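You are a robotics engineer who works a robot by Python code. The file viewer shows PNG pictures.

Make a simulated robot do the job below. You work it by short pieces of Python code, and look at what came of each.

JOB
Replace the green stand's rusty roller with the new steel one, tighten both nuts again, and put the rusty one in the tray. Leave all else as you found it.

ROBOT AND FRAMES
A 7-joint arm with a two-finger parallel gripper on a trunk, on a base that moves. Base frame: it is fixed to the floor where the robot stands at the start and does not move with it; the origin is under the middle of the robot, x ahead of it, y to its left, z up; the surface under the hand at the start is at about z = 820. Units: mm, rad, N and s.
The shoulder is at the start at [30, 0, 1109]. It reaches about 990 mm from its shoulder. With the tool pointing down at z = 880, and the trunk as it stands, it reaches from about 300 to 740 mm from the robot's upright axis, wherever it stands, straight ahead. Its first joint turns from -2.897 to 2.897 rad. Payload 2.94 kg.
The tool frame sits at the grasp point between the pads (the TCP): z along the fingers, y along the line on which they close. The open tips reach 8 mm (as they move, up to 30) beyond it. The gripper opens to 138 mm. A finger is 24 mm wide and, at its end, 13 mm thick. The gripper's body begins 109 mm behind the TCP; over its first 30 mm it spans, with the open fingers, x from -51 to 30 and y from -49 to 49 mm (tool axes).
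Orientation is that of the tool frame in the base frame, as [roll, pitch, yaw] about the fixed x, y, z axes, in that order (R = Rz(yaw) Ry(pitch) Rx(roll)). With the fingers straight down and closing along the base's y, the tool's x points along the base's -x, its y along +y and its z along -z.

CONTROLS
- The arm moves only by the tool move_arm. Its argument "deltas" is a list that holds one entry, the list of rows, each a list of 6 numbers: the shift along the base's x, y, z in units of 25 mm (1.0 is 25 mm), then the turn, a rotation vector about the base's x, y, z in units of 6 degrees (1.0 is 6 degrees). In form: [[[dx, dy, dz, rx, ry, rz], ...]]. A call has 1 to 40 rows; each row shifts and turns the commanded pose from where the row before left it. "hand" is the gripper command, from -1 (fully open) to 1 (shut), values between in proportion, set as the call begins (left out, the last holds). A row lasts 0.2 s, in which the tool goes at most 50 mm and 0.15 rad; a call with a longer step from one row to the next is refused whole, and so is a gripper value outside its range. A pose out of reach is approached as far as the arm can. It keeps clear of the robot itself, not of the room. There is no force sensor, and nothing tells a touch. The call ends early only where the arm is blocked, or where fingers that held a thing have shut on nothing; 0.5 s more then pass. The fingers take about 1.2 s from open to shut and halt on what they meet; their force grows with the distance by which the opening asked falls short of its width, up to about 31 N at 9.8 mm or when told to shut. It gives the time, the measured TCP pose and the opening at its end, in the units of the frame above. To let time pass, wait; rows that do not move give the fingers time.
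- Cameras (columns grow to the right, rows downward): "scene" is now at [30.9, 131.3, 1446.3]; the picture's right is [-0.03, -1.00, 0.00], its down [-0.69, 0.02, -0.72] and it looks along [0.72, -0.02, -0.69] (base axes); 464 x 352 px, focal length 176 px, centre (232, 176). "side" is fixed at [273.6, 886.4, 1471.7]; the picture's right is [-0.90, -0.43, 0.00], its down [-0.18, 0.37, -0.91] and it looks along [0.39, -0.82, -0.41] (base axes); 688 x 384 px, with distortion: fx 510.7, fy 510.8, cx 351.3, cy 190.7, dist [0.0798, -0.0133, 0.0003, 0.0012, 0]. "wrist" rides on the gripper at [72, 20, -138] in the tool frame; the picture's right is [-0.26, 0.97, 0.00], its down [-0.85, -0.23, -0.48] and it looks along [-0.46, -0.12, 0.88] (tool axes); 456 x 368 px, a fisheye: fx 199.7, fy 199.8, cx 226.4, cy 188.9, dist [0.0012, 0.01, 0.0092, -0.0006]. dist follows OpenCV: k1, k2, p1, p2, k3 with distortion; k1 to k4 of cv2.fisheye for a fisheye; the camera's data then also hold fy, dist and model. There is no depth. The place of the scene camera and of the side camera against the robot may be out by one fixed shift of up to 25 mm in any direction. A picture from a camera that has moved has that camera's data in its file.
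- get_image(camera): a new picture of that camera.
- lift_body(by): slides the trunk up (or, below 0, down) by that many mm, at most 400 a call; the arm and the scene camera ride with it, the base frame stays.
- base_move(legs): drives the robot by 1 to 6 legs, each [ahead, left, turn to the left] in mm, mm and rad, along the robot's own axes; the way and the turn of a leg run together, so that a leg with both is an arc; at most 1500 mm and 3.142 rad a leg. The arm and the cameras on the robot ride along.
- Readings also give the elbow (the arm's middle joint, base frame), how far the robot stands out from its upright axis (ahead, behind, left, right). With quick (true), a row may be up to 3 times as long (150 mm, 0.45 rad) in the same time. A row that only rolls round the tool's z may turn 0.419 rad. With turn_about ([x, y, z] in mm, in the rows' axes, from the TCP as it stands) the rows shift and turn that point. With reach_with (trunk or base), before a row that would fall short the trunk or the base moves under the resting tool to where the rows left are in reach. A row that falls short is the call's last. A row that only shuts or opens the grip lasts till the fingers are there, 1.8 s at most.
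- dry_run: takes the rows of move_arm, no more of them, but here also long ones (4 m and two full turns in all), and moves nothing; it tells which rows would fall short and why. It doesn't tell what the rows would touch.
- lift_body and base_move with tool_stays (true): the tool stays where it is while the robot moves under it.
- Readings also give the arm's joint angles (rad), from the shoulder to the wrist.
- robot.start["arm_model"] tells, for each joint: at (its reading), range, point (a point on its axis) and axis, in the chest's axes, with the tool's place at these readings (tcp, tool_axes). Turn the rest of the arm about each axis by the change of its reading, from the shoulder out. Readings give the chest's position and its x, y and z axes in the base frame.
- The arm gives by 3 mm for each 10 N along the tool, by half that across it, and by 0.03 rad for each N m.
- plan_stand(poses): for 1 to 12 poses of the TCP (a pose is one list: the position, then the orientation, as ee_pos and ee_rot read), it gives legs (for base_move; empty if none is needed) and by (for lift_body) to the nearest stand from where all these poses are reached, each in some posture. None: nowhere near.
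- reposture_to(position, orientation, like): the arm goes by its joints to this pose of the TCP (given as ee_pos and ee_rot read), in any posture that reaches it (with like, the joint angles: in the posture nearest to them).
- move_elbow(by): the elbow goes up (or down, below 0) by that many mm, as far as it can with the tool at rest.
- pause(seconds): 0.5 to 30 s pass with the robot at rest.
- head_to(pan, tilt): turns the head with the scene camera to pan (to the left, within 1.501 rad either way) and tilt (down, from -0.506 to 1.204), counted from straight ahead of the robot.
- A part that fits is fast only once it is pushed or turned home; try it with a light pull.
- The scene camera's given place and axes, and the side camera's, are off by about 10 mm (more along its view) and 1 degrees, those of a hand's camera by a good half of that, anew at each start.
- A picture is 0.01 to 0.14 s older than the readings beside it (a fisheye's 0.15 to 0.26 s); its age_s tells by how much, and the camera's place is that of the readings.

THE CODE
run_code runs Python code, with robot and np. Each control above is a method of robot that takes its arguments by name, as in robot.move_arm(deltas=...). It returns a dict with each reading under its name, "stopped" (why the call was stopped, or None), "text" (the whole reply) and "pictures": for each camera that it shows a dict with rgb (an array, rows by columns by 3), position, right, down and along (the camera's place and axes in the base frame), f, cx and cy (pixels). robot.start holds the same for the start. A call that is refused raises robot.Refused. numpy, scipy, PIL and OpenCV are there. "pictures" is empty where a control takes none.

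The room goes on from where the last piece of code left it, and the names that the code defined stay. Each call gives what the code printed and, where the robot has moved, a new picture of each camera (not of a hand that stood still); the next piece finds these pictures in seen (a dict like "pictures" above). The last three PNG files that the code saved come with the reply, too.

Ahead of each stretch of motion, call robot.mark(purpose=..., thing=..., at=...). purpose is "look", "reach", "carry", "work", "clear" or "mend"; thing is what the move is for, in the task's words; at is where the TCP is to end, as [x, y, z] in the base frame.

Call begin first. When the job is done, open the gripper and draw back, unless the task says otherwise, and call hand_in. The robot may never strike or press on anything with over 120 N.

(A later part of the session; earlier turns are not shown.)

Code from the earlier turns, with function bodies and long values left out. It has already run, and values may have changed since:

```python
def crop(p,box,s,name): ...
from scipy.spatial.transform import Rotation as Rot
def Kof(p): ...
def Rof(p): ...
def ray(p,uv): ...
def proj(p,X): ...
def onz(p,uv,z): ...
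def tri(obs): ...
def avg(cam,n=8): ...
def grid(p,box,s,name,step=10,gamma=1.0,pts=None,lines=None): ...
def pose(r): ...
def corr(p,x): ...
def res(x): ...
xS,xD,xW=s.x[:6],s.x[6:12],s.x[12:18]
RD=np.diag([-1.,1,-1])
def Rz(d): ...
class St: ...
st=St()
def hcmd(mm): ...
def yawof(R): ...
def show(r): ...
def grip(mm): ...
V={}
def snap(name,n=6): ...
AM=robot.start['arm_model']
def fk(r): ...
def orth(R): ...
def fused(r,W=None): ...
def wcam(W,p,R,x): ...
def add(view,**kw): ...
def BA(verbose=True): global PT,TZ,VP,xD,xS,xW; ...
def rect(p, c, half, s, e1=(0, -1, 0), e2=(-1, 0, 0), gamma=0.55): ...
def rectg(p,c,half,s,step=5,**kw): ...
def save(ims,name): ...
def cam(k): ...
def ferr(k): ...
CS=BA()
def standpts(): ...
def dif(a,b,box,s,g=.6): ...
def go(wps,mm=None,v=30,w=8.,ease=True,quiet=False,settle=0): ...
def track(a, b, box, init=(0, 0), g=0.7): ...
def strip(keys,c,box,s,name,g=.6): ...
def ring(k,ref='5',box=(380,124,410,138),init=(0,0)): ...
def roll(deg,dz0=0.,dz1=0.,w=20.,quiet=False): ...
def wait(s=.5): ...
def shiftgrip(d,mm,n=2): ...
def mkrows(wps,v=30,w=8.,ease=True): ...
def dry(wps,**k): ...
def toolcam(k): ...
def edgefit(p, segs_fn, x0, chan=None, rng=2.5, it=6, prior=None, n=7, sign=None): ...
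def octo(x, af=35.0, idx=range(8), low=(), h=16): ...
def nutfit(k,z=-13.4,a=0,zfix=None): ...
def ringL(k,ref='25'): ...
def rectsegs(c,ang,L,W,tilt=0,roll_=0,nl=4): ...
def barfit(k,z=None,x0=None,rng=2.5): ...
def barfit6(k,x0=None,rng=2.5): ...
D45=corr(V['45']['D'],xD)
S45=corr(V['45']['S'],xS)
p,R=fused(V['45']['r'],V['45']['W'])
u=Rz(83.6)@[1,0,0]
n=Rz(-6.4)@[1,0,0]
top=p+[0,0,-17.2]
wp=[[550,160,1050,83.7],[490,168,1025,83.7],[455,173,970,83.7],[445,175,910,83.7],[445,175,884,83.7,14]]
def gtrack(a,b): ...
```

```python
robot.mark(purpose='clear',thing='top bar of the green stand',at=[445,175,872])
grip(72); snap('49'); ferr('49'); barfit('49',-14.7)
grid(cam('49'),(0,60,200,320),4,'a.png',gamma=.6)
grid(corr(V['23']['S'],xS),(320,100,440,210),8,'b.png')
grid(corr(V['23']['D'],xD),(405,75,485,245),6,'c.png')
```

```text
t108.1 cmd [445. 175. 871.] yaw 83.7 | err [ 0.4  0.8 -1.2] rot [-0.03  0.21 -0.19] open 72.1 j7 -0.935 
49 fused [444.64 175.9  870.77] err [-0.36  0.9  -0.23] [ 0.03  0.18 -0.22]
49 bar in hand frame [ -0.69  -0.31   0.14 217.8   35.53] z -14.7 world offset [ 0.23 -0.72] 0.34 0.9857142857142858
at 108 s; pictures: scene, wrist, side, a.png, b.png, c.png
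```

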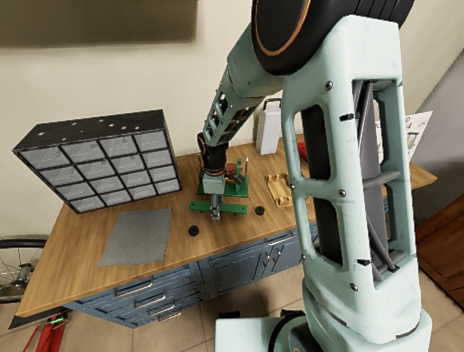

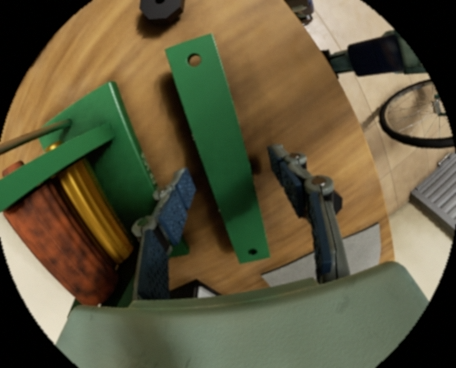

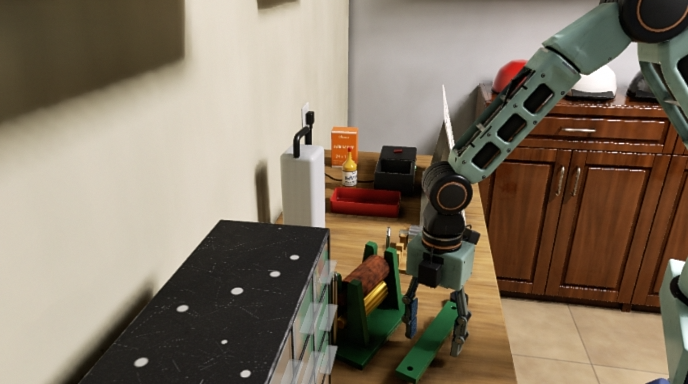

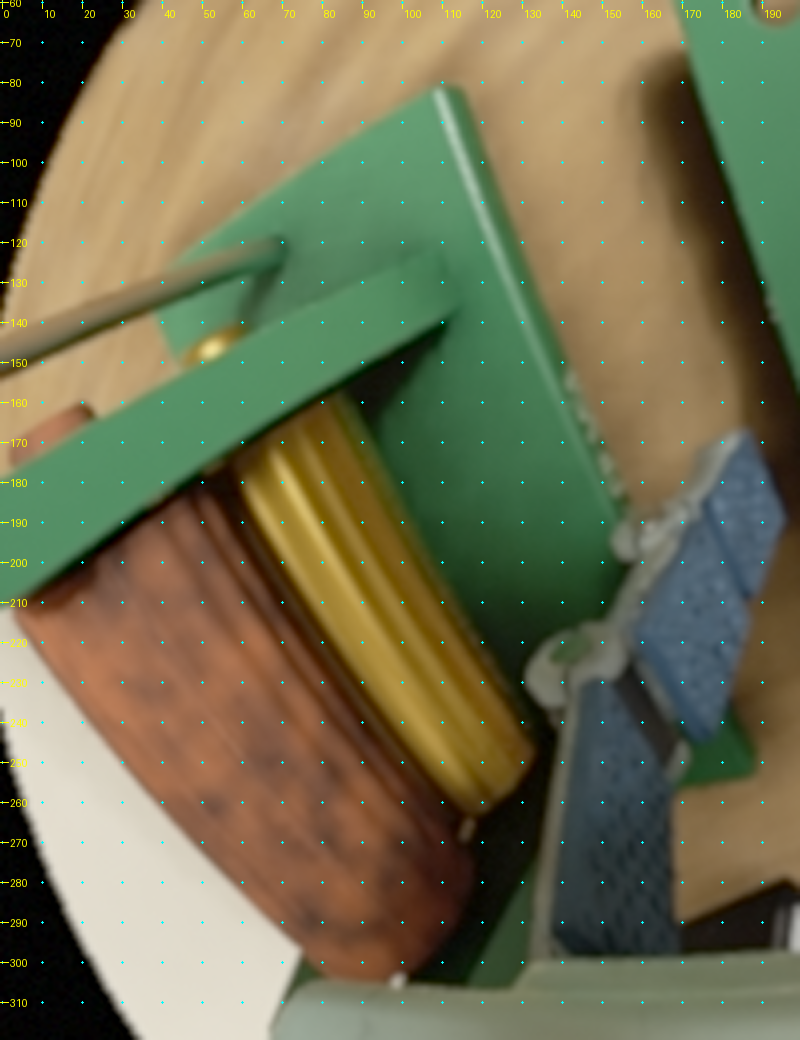

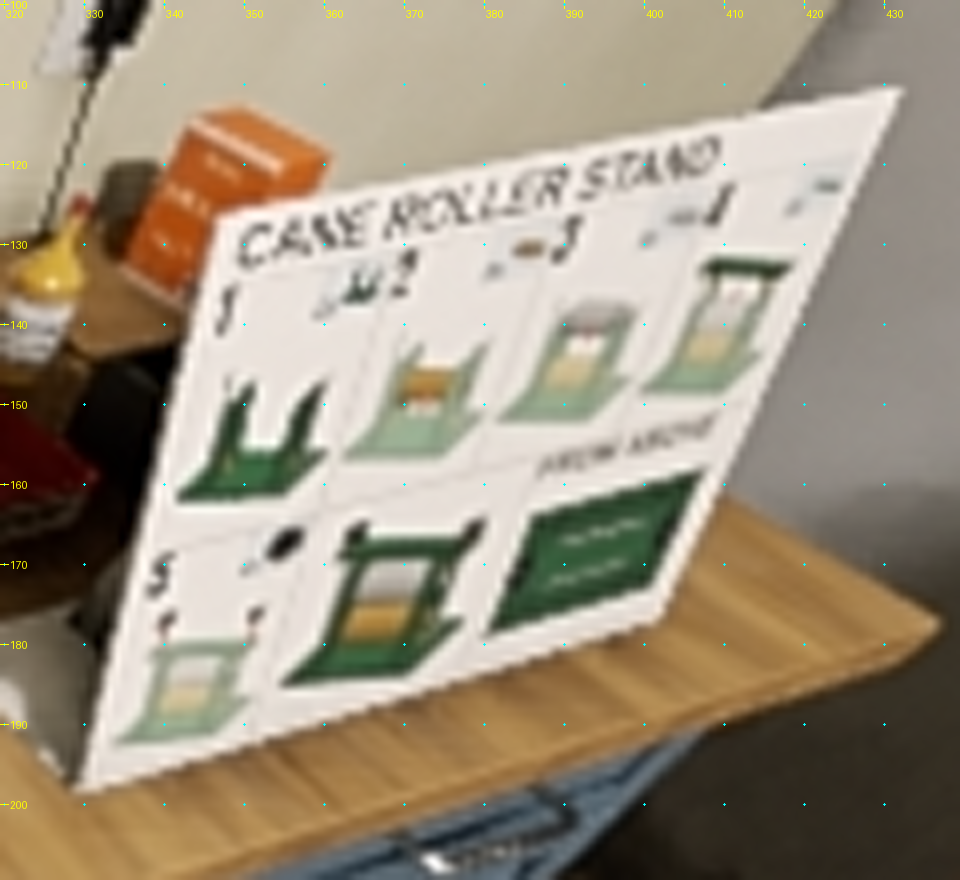

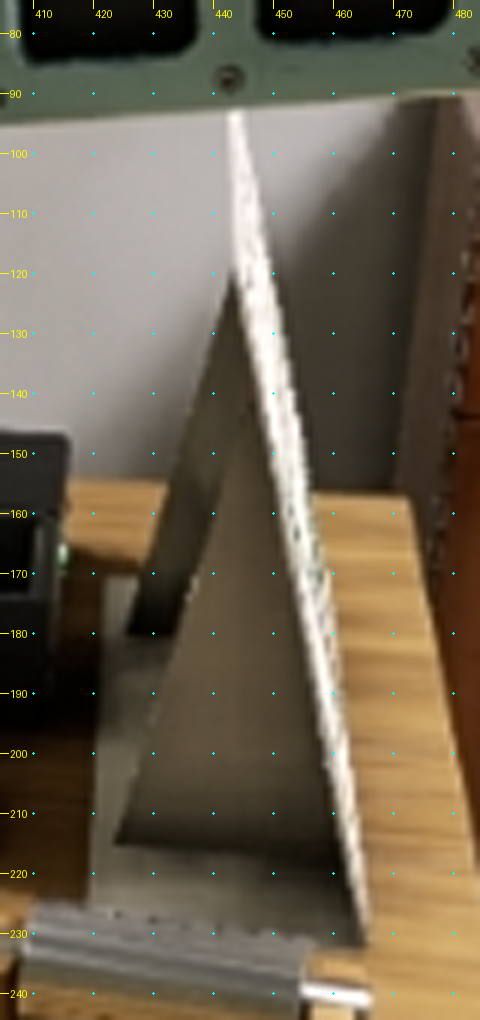

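```python
print('cardTL',tri([(CS['S'],np.array([347,126.6])),(CS['D'],np.array([443.3,118]))]))
print('cardTR',tri([(CS['S'],np.array([432.6,110.5])),(CS['D'],np.array([442.8,85]))]))
print('bottle',tri([(CS['S'],np.array([329.8,124.5])),(CS['D'],np.array([349.3,147]))]))
print('floor things',onz(cam('3'),(352,255),0),onz(cam('1'),(70,222),0))
robot.mark(purpose='reach',thing='rusty roller',at=[591,156,941])
wp=[[445,175,910,83.7],[470,172,985,83.7],[530,164,1020,83.7],[575,158,1018,83.7],[591.3,155.6,1002,83.7,20]]
go(wp,v=40,settle=2); snap('50'); ferr('50')
grid(cam('50'),(140,20,320,260),5,'a.png',gamma=.6)
save([rectg(cam('50'),[591,155.5,z],(50,115),4.5,step=10,e1=n,e2=-u) for z in (921,955,984)],'b.png')
save([rectg(cam('49'),[591,155.5,900],(100,70),6,step=10,e1=-u,e2=(0,0,-1))],'c.png')
```

```text
cardTL (array([ 578.72, -270.46, 1114.4 ]), [array([ 0.5, -1.4]), array([0.4, 1.9])])
cardTR (array([ 701.91, -677.21, 1107.62]), [array([-0.4,  0.6]), array([-0.1, -0.7])])
bottle (array([ 894.71, -412.52,  950.78]), [array([ 0. , -0.1]), array([0. , 0.2])])
floor things [ -741.15 -1244.11     0.  ] [ -760.78 -1285.83     0.  ]
t110.2 cmd [ 591.3  155.6 1002. ] yaw 83.7 | err [ 0.9 -0.5 -0.1] rot [-0.03  0.21 -0.19] open 72.1 j7 -1.112 
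50 fused [ 592.36  155.26 1002.27] err [ 1.06 -0.34  0.27] [ 0.    0.18 -0.23]
at 110 s; pictures: scene, wrist, side, a.png, b.png, c.png
```

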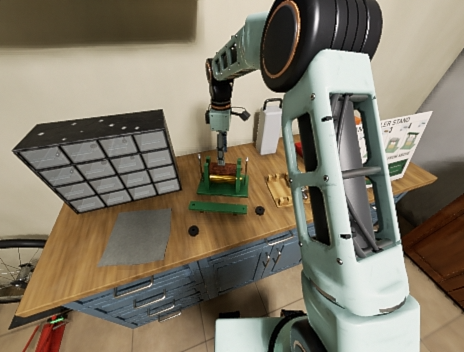

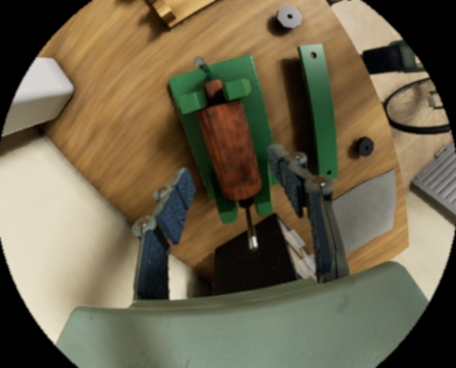

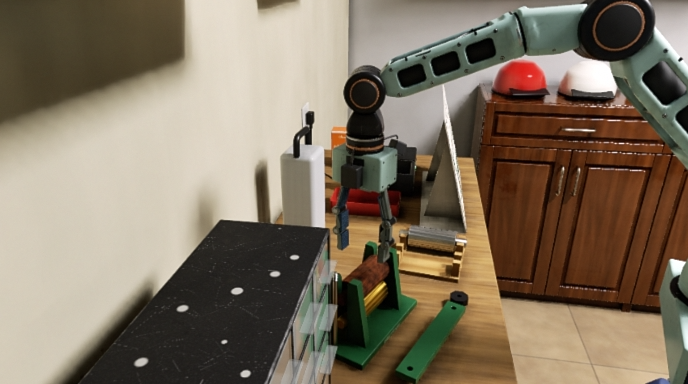

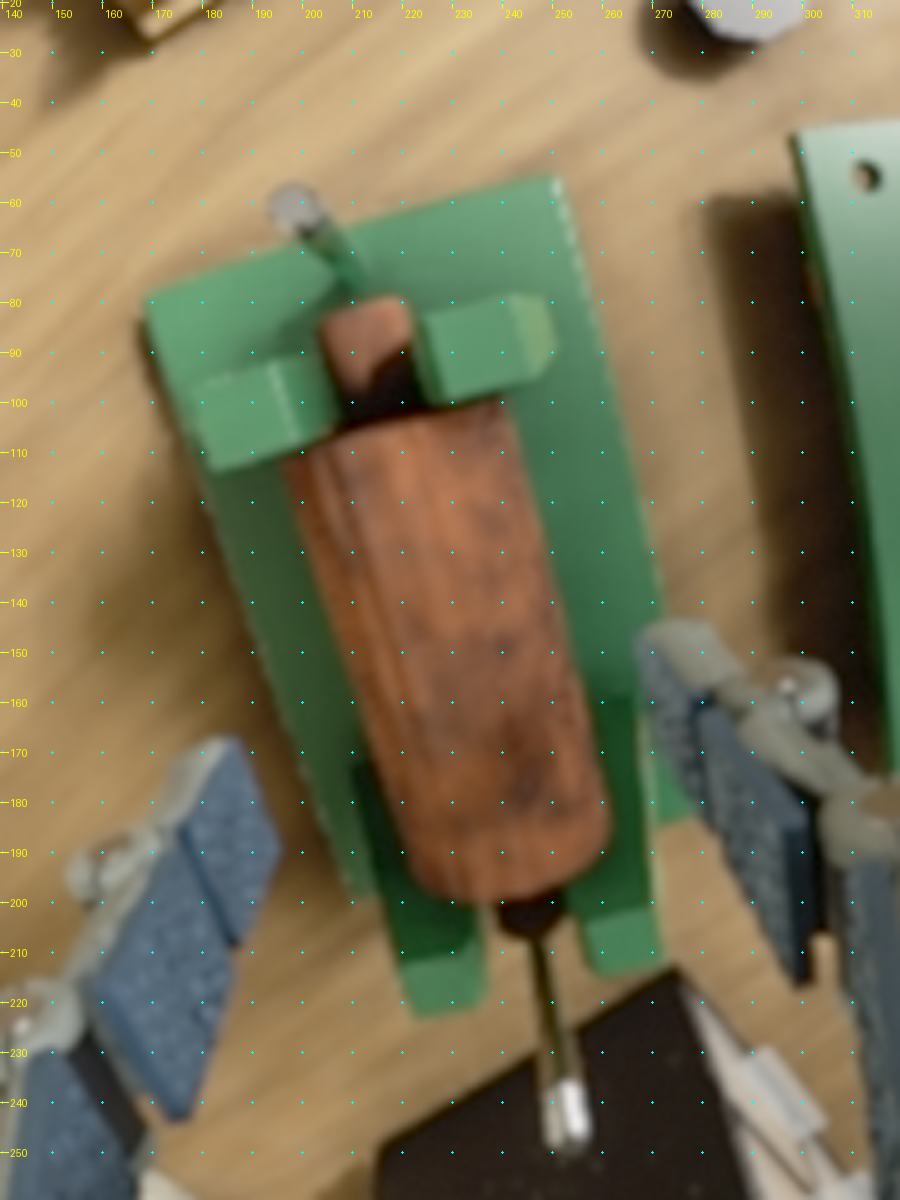

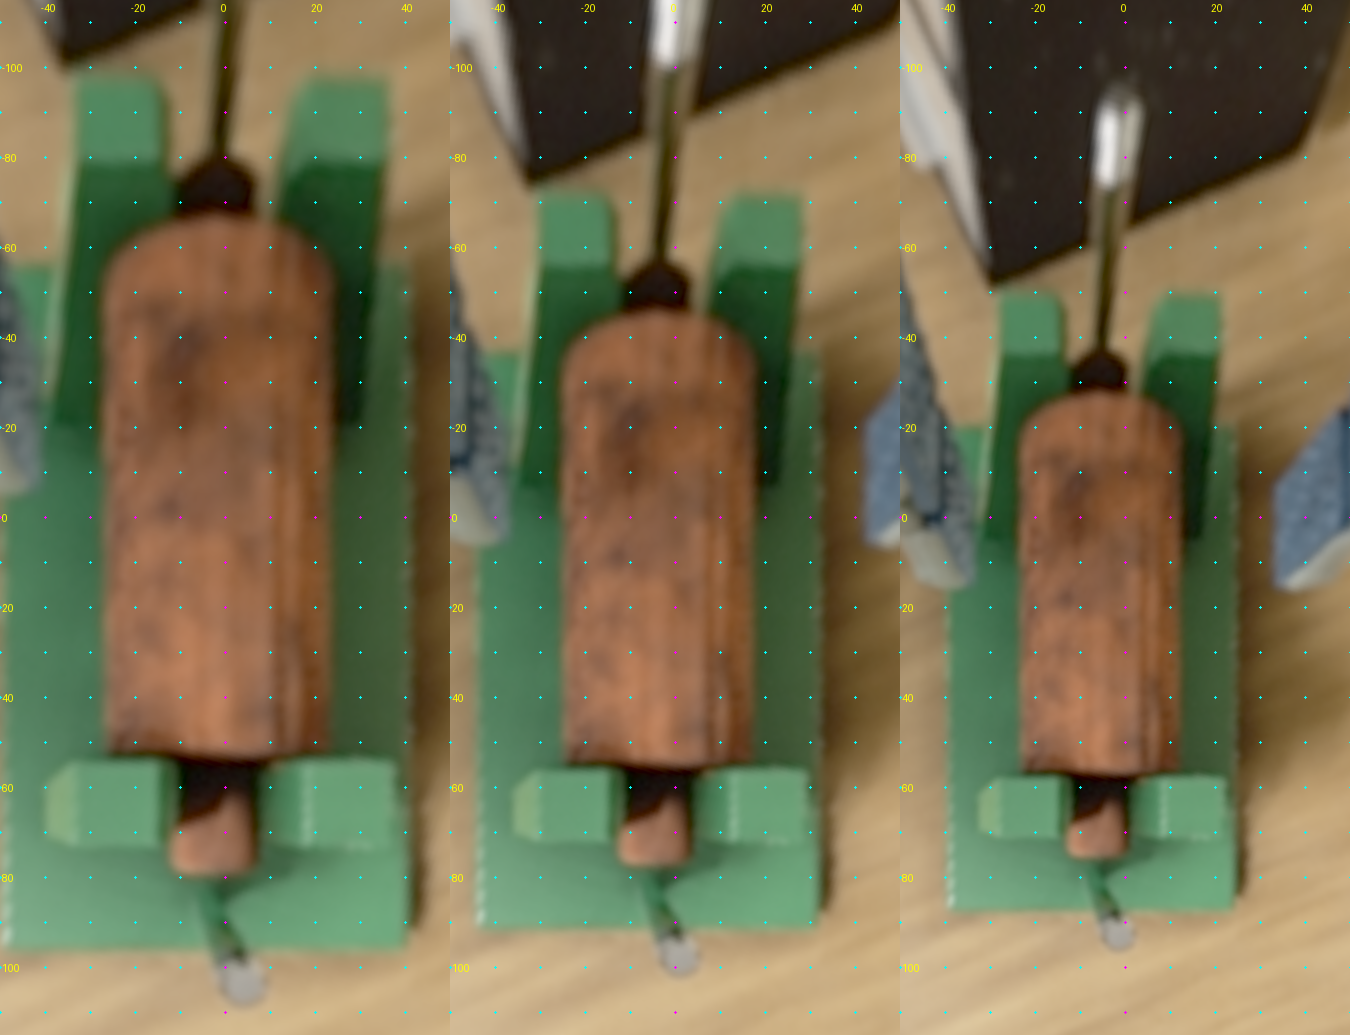

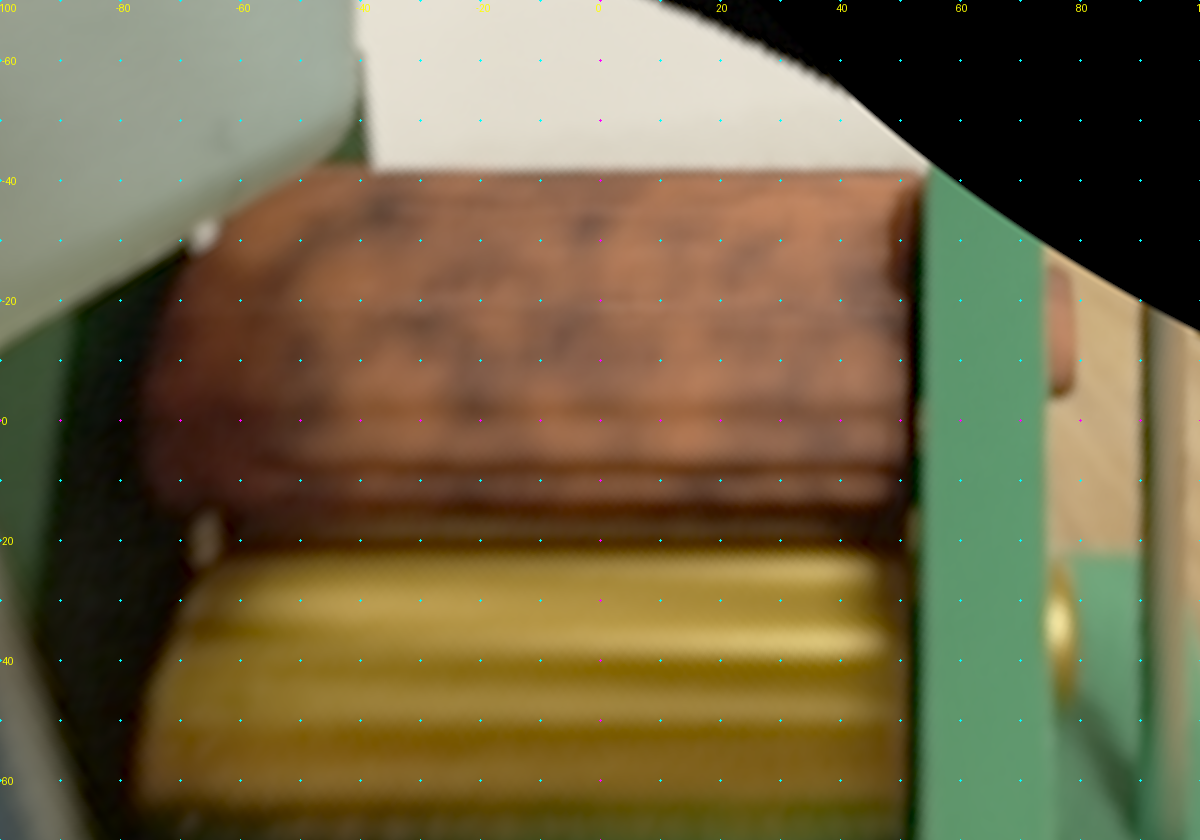

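```python
a_=Rz(14.4)@[1,0,0]; b_=Rz(104.4)@[1,0,0]
S23=corr(V['23']['S'],xS); D23=corr(V['19']['D'],xD)
save([rectg(c,[793,-309,855],(70,120),3.3,step=10,e1=-b_,e2=-a_) for c in (CS['2'],S23,D23)],'a.png')
grid(S23,(288,118,345,175),16,'b.png',gamma=.55,step=5)
grid(D23,(325,180,405,222),16,'c.png',gamma=.55,step=5)
```

```text
at 110 s; pictures: a.png, b.png, c.png
```

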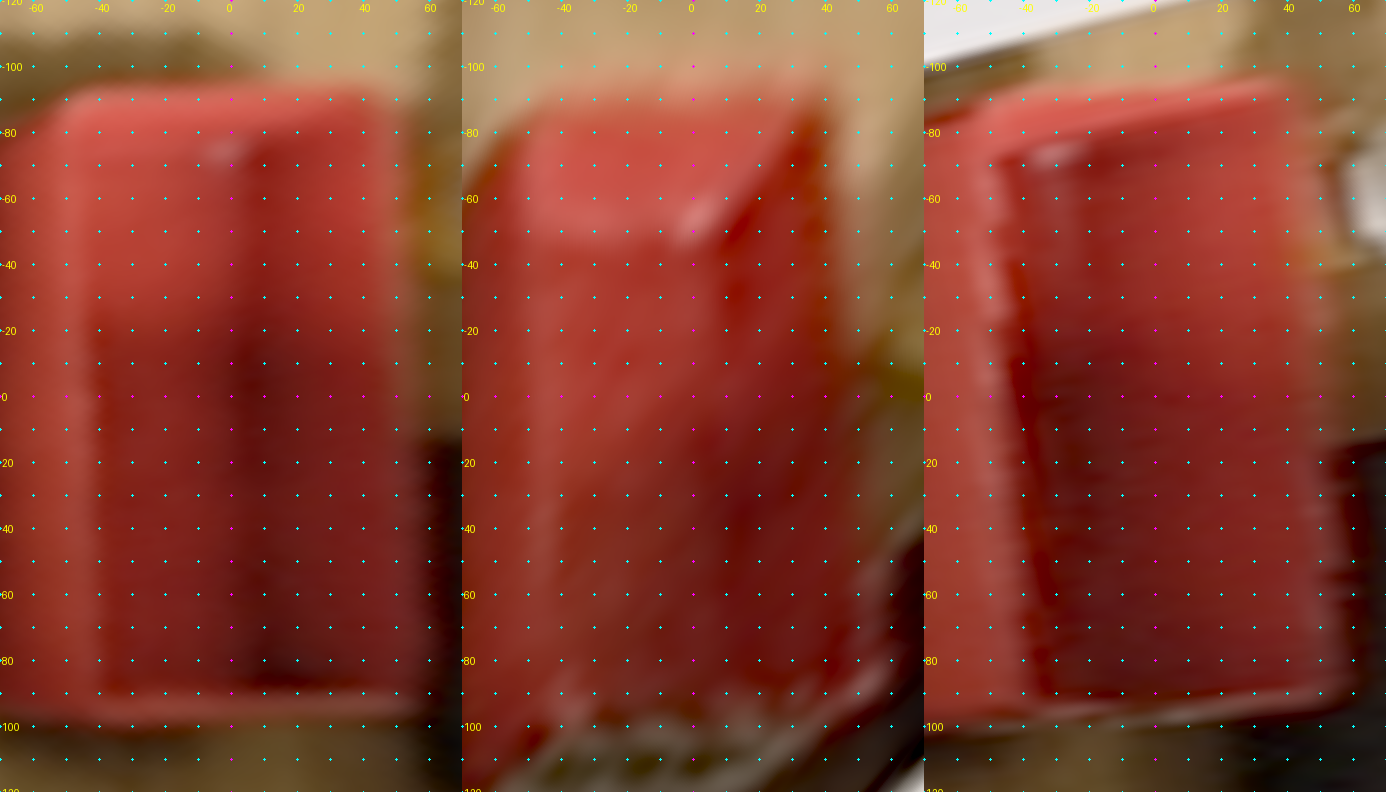

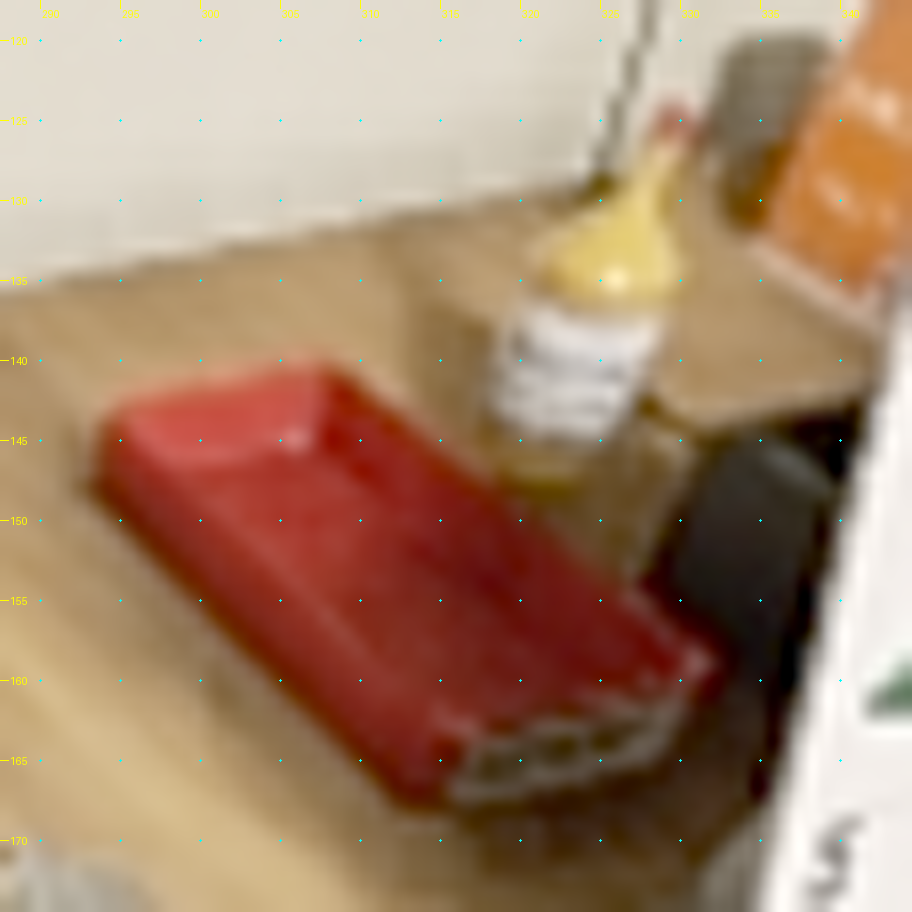

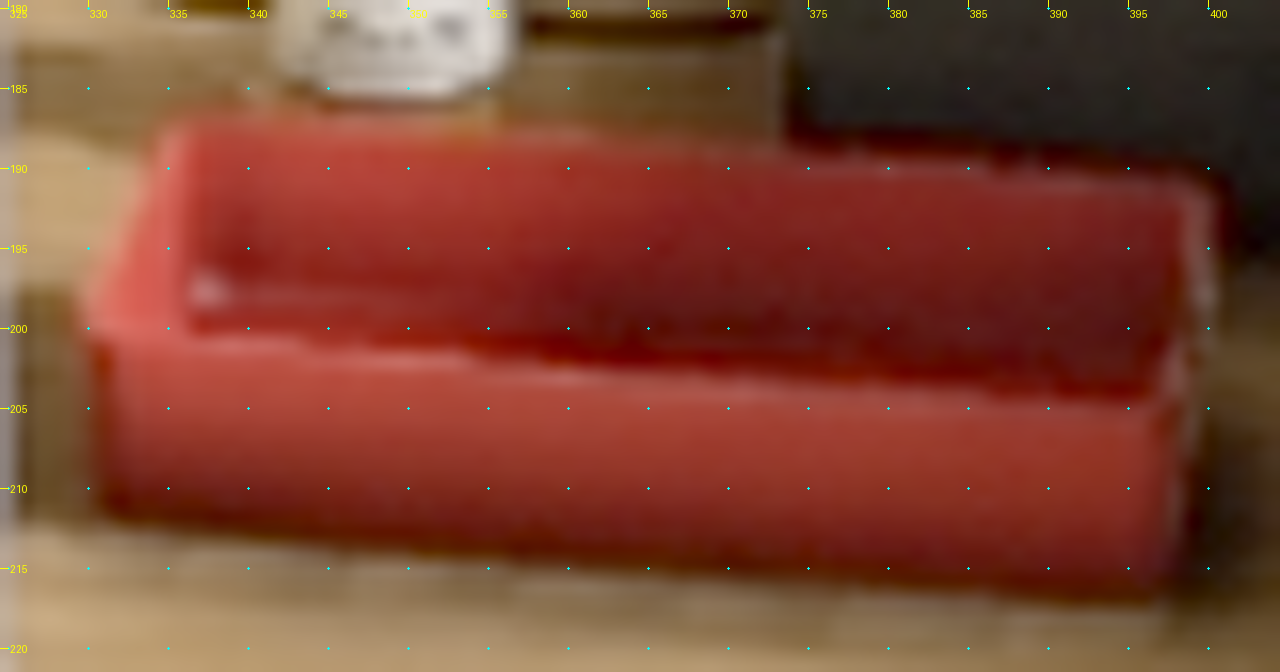

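```python
def cylsegs(p,c,ax,r,t0,t1,nl=3):
    # silhouette lines of a cylinder seen from camera p
    c=np.array(c,float); ax=np.array(ax,float); d=p['position']-c; d=d-ax*(d@ax); D=np.linalg.norm(d); e=d/D; f=np.cross(ax,e); S=[]
    for s in (1,-1):
        o=c+r*(e*r/D+s*f*np.sqrt(1-(r/D)**2)); t=np.linspace(t0,t1,nl+1); S+=[(o+ax*t[i],o+ax*t[i+1]) for i in range(nl)]
    return S
def arcsegs(c,ax,r,t,a0=-60,a1=60,n=6):
    ax=np.array(ax,float); f=np.cross([0,0,1],ax); f/=np.linalg.norm(f); up=np.cross(ax,f); a=np.radians(np.linspace(a0,a1,n+1)); P=np.array(c)+ax*t+r*(np.outer(np.cos(a),up)+np.outer(np.sin(a),f))
    return [(P[i],P[i+1]) for i in range(n)]
go([589.0,156,934.5,83.7],v=18,settle=2); snap('51'); ferr('51')
T=toolcam('51'); z=915-fused(V['51']['r'],V['51']['W'])[0][2]
fn=lambda x:cylsegs(T,[x[0],x[1],z],Rz(x[2])@[1,0,0],x[3],-48,48)+arcsegs([x[0],x[1],z],Rz(x[2])@[1,0,0],x[3],x[4]/2)+arcsegs([x[0],x[1],z],Rz(x[2])@[1,0,0],x[3],-x[4]/2,-20,20,2)
x,e,f=edgefit(T,fn,[0,0,0,25.5,106]); print(x,z,e,f)
grid(T,(140,20,320,300),4,'a.png',gamma=.6,lines=fn(x))
save([rectg(T,[0,0,zz],(50,115),4.5,step=10) for zz in (z,z+40,z+69)],'b.png')
```

```text
t111.7 cmd [589.  156.  934.5] yaw 83.7 | err [-1.3  0.4 -0.5] rot [-0.03  0.21 -0.19] open 72.1 j7 -1.108 
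51 fused [588.03 156.65 933.53] err [-0.97  0.65 -0.97] [ 0.01  0.17 -0.23]
[ -0.92  -1.4    0.15  25.34 108.58] -18.533438390700212 0.30061002663505404 0.9387755102040817
at 112 s; pictures: scene, wrist, side, a.png, b.png
```

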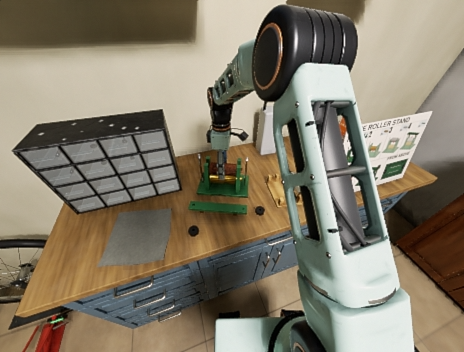

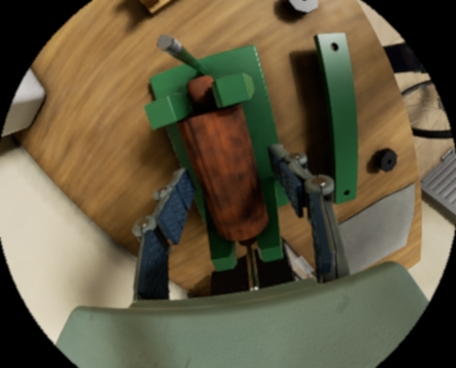

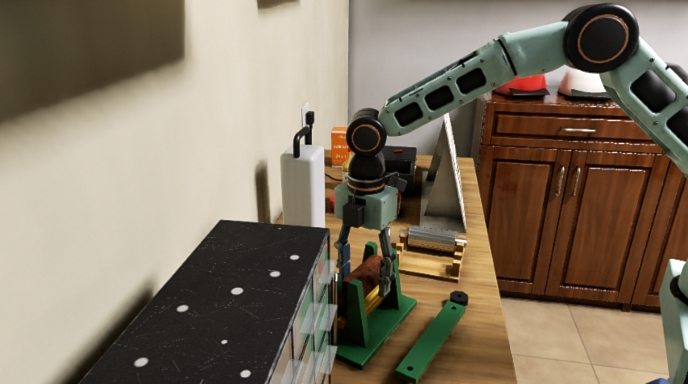

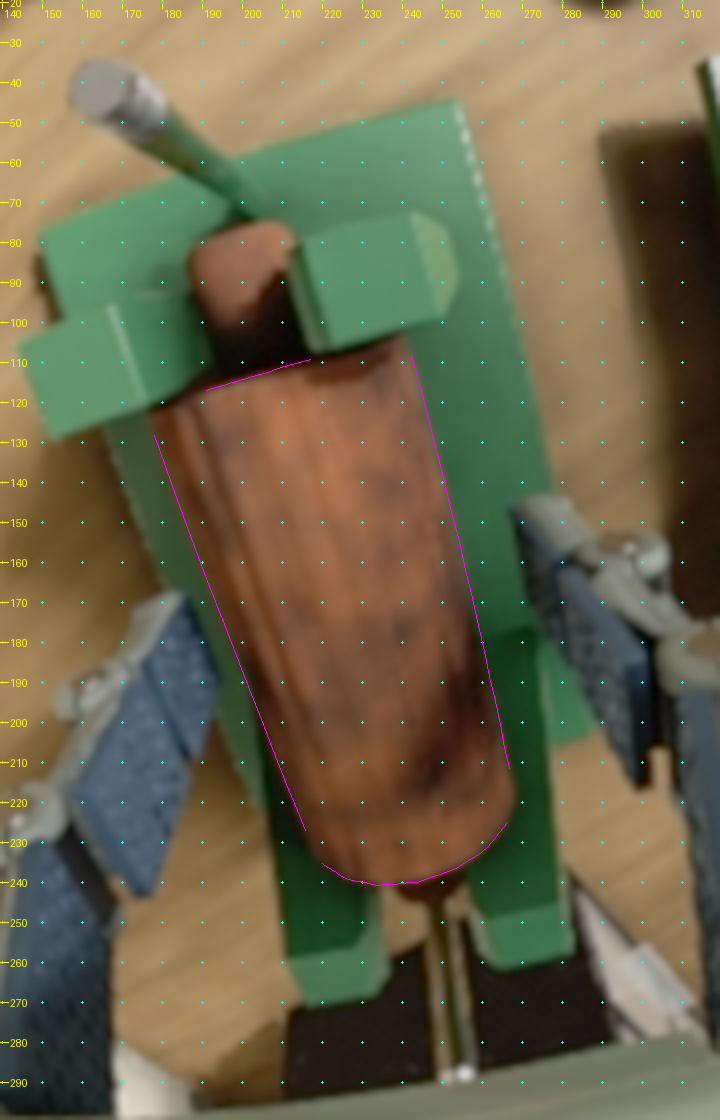

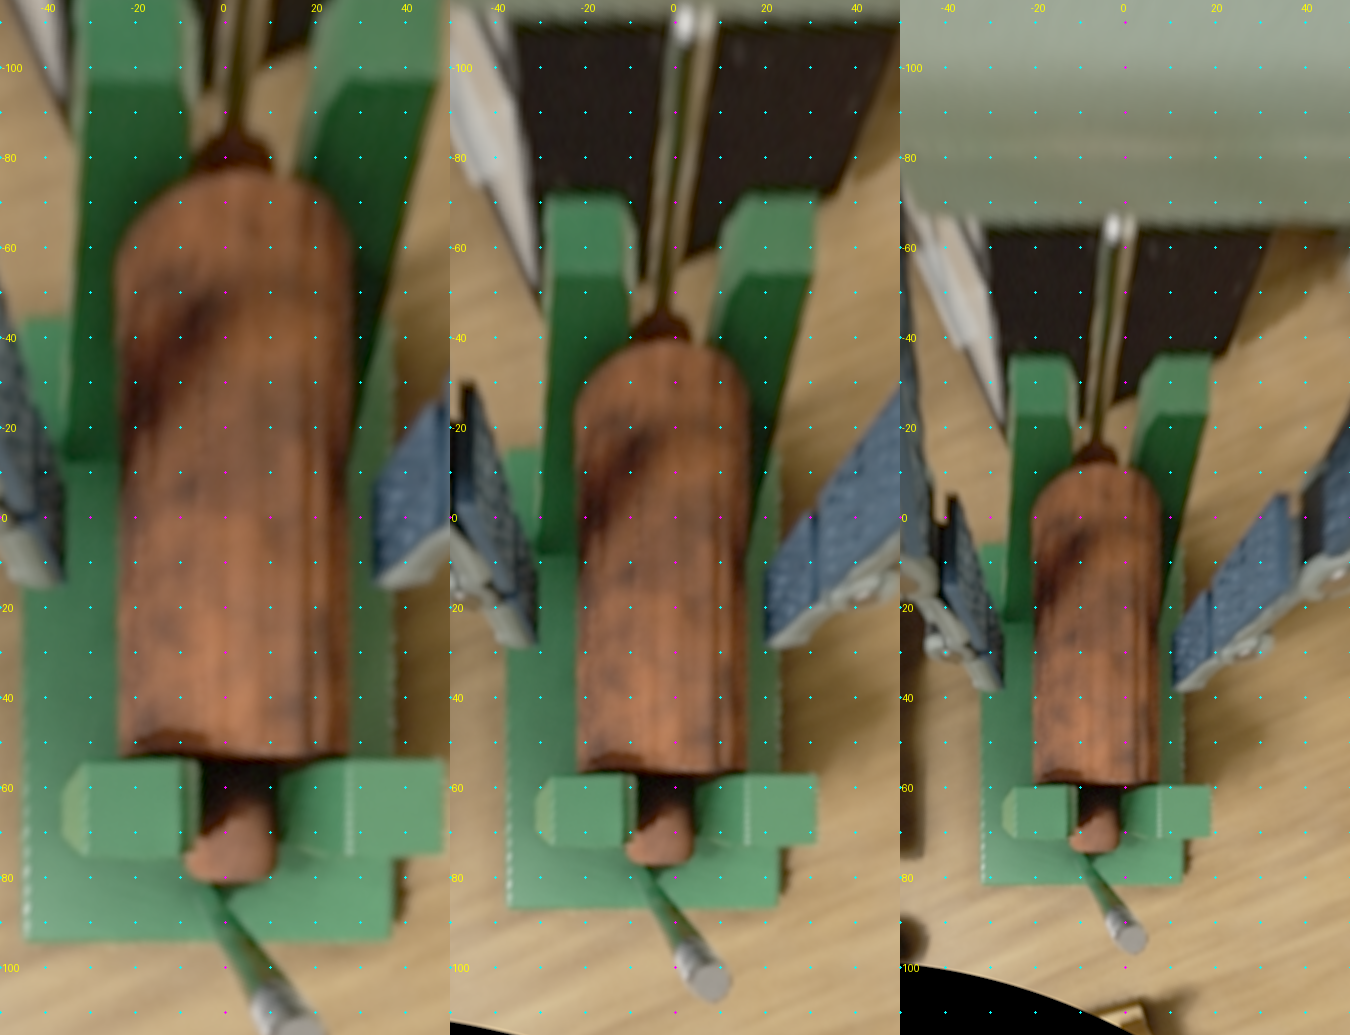

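```python
def rollfit(k,x0=(0,0,-18.5,0,0),r=25.35,L=108.6,rng=2.5,draw=None):
    T=toolcam(k); ax=lambda x:Rz(x[3])@Rot.from_euler('y',x[4],degrees=True).as_matrix()@[1,0,0]
    fn=lambda x:cylsegs(T,x[:3],ax(x),r,-48,-20,1)+cylsegs(T,x[:3],ax(x),r,32,50,1)+arcsegs(x[:3],ax(x),r,L/2,-50,50,4)+arcsegs(x[:3],ax(x),r,-L/2,-40,40,3)
    x,e,f=edgefit(T,fn,x0,rng=rng); print(k,'roller in hand frame (x,y,z,yaw,tilt)',x,round(e,2),f)
    if draw: grid(T,(140,20,320,300),4,draw,gamma=.6,lines=fn(x))
    return x
shiftgrip([1.1,-.8,0],0,n=4); snap('52'); ferr('52'); rollfit('52')
assert 47<st.r['opening']<53
robot.mark(purpose='carry',thing='rusty roller',at=[791,-310,867])
go(list(st.p+[.3,0,22])+[83.7],v=5,settle=1); snap('53'); ferr('53'); rollfit('53'); gtrack('52','53')
strip(['52','53'],'W',(140,30,300,290),4,'a.png')
```

```text
t112.8 cmd [590.1 155.2 934.5] yaw 83.7 | err [-0.4  0.3 -0.9] rot [-0.06 -0.03 -0.3 ] open 48.5 j7 -1.11 
52 fused [589.94 155.58 934.11] err [-0.16  0.38 -0.39] [ 0.04 -0.11 -0.28]
52 roller in hand frame (x,y,z,yaw,tilt) [ -0.19   0.17 -18.03   0.23   0.12] 0.33 0.9090909090909091
t114.3 cmd [590.4 155.2 956.5] yaw 83.7 | err [-1.2 -0.5 -3. ] rot [-0.05  0.1  -0.3 ] open 48.5 j7 -1.115 
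53 fused [589.01 154.99 954.31] err [-1.39 -0.21 -2.19] [ 0.01  0.13 -0.2 ]
53 roller in hand frame (x,y,z,yaw,tilt) [ -0.43   0.14 -17.9    0.2    0.57] 0.24 0.987012987012987
52 53 side cam rise 22.54 cmd 22.00 reading 20.20 [  0.09 -12.07]
at 114 s; pictures: scene, wrist, side, a.png
```

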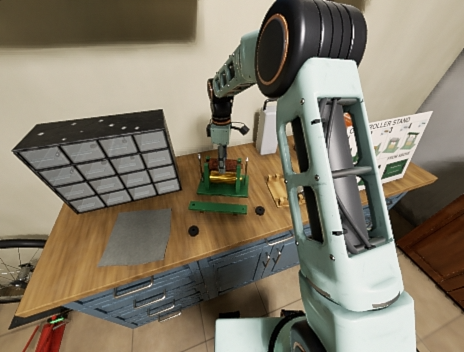

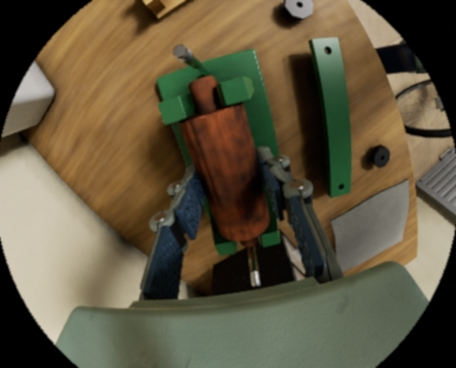

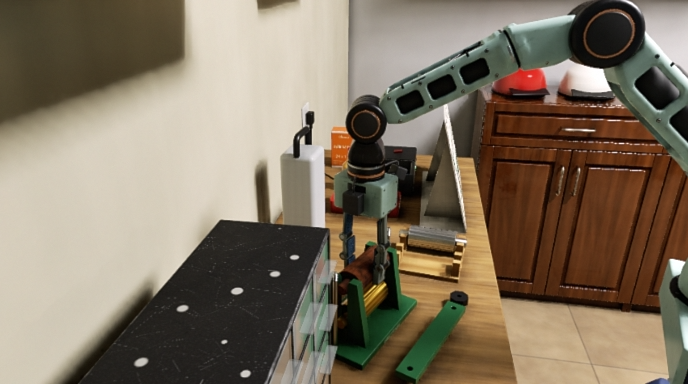

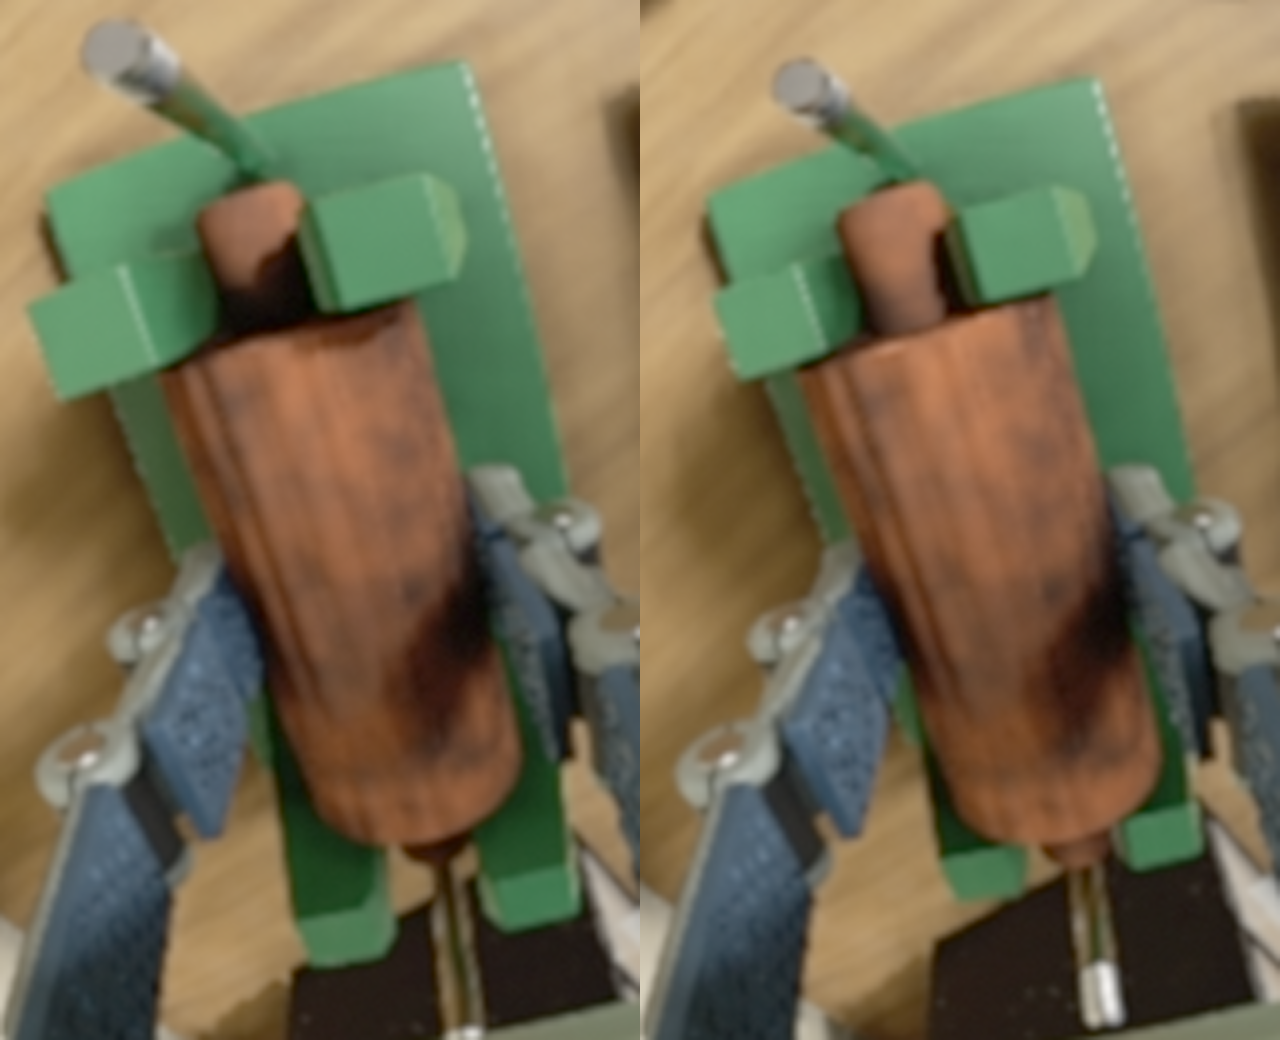

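```python
go([590.6,155.3,992,83.7],v=9,settle=1); snap('54'); ferr('54'); rollfit('54')
go([[590.6,155.3,1022,83.7,15],[585,150,1048,65],[570,140,1055,17.3]],w=8.4,settle=1); snap('55'); ferr('55'); rollfit('55')
print(robot.plan_stand(poses=[[791,-310,867]+list(Rot.from_matrix(Rz(17.3)@RD).as_euler('xyz'))])['text'])
print(st.r['text'])
grid(cam('55'),(0,0,456,320),3,'a.png',step=20,gamma=.7)
```

```text
t116.0 cmd [590.6 155.3 992. ] yaw 83.7 | err [ 0.7 -0.4 -3.1] rot [-0.05  0.1  -0.3 ] open 48.5 j7 -1.121 
54 fused [591.85 154.95 989.62] err [ 1.25 -0.35 -2.38] [ 0.03  0.03 -0.21]
54 roller in hand frame (x,y,z,yaw,tilt) [  0.38   0.36 -19.43   0.31  -0.46] 0.28 0.961038961038961
t118.6 cmd [ 570.  140. 1055.] yaw 17.3 | err [-1.8  0.6 -1.7] rot [-0.02  0.17 -0.31] open 48.5 j7 -0.068 
55 fused [ 568.94  140.12 1052.98] err [-1.06  0.12 -2.02] [ 0.04  0.17 -0.19]
55 roller in hand frame (x,y,z,yaw,tilt) [  0.95  -0.18 -20.99   0.48  -1.73] 0.27 0.935064935064935
legs: [[225.0, -525.0, 0.0]]
by: 0.0
time: 118.6
ee_pos: [568.2, 140.6, 1053.3]
ee_rot: [3.141, -0.003, -2.845]
opening: 48.5
joint angles: [-0.293, 0.538, -0.059, 1.346, 0.033, 1.26, -0.068]
elbow: [233.8, 61.3, 1397.9]
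joints allow a turn about the tool's z of: [3.665, -3.491]
trunk travel left (down, up): [-329.0, 125.0]
robot x, y, heading: [-2.0, 0.6, 0.004]
stands out: [623.0, 283.0, 283.0, 283.0]
chest position: [0.3, 0.5, 1108.0]
chest axes: [[1.0, 0.0, -0.0007], [0.0, 1.0, -0.0001], [0.0007, 0.0001, 1.0]]
head pan, tilt: [-0.033, 0.766]
at 119 s; pictures: scene, wrist, side, a.png
```

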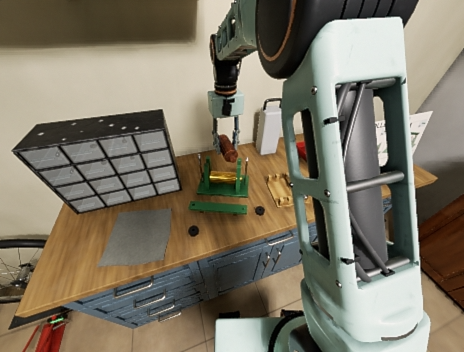

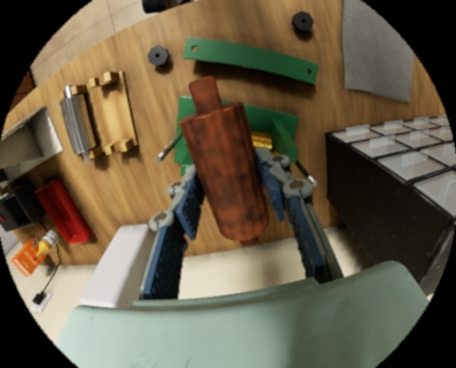

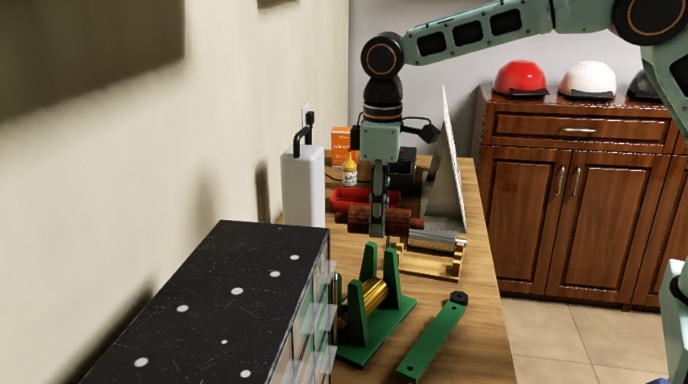

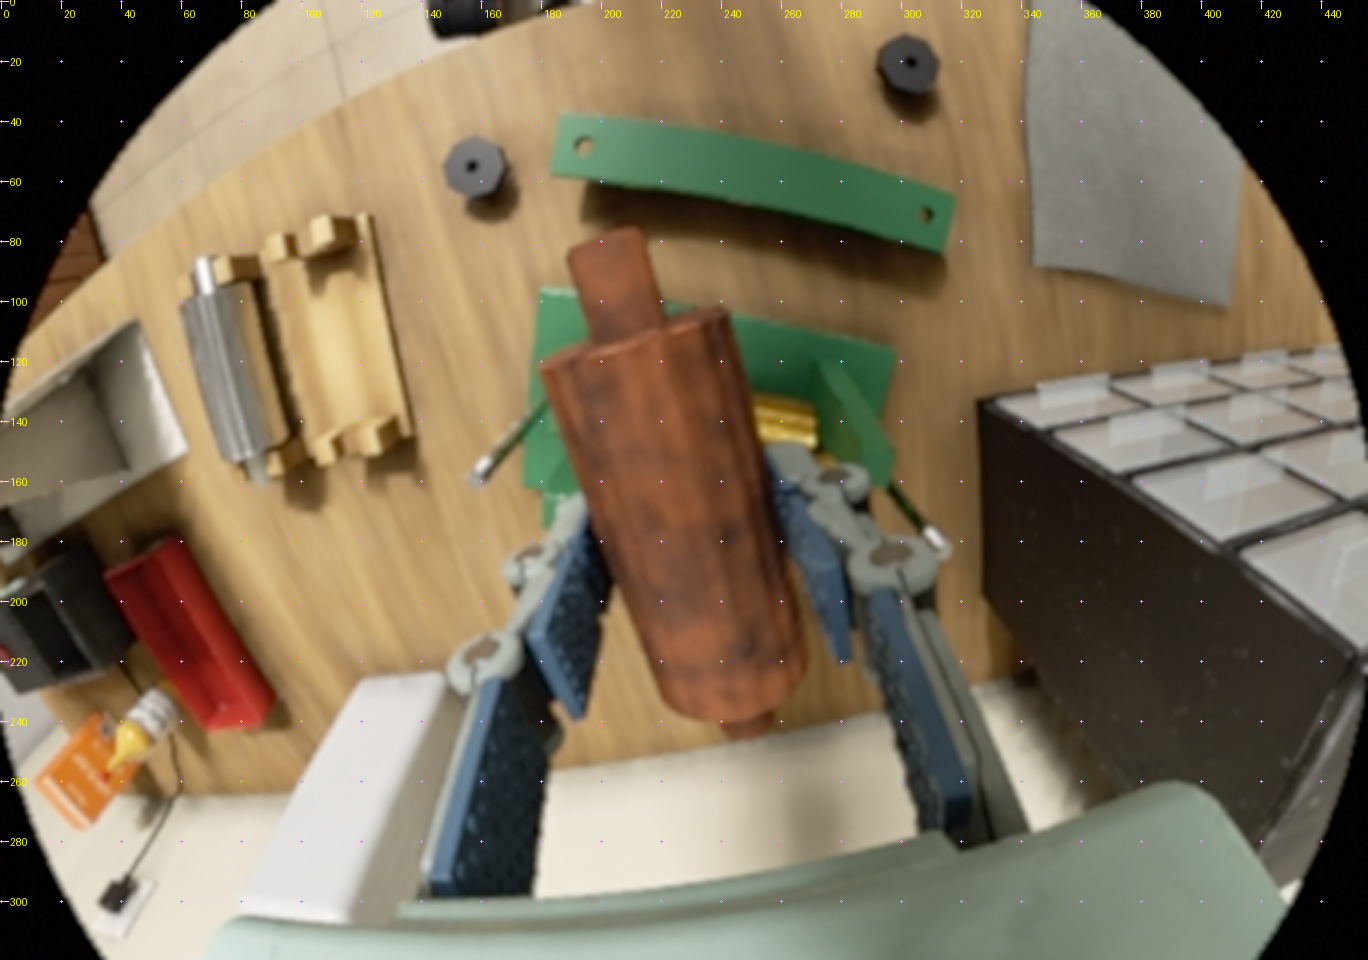

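```python
dry([[640,60,1030,17.3],[696,0,950,17.3],[696,0,865,17.3]])
dry([[640,60,1030,17.3],[720,0,950,17.3],[720,0,865,17.3]])
# forearm height over the card for TCP at 696 mm from the axis
l1=np.hypot(79.1,352.9); l2=np.linalg.norm(np.array(AM['point'][5])-AM['point'][3]); print(l1,l2)
for lift in (0,60,100):
    S=np.array([125.,1109+lift]);W=np.array([791,867+272.]);D=np.linalg.norm(W-S);a=(l1**2-l2**2+D*D)/(2*D);e=(W-S)/D;E=S+a*e+np.sqrt(l1**2-a*a)*np.array([-e[1],e[0]])
    print(lift,E,np.interp(590,[E[0],W[0]],[E[1],W[1]]))
p,R=fused(V['55']['r'],V['55']['W']); E=np.array(V['55']['r']['elbow']); e=(p-E)*[1,1,0];e/=np.linalg.norm(e)
save([rectg(corr(V['55']['D'],xD),(p+[0,0,272]+E)/2,(260,130),2.6,step=10,e1=-e,e2=(0,0,-1))],'a.png')
print([onz(cam('55'),uv,820) for uv in [(1,108),(35,83),(100,42),(170,14)]])
print([onz(CS['S'],uv,820) for uv in [(200,252),(300,220),(400,189)]])
```

```text
12 every row is in reach
12 every row is in reach
361.65621797502666 351.7051321775103
0 [ 457.61 1251.01] 1206.5305737242018
60 [ 469.03 1280.53] 1227.3552589657531
100 [ 476.12 1295.67] 1239.0077612320895
[array([ 461.36, -492.7 ,  820.  ]), array([ 430.55, -314.3 ,  820.  ]), array([ 385.73, -110.24,  820.  ]), array([355.  ,  33.45, 820.  ])]
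[array([289.52, 228.37, 820.  ]), array([ 400.97, -136.34,  820.  ]), array([ 547.69, -631.48,  820.  ])]
at 119 s; pictures: scene, wrist, side, a.png
```

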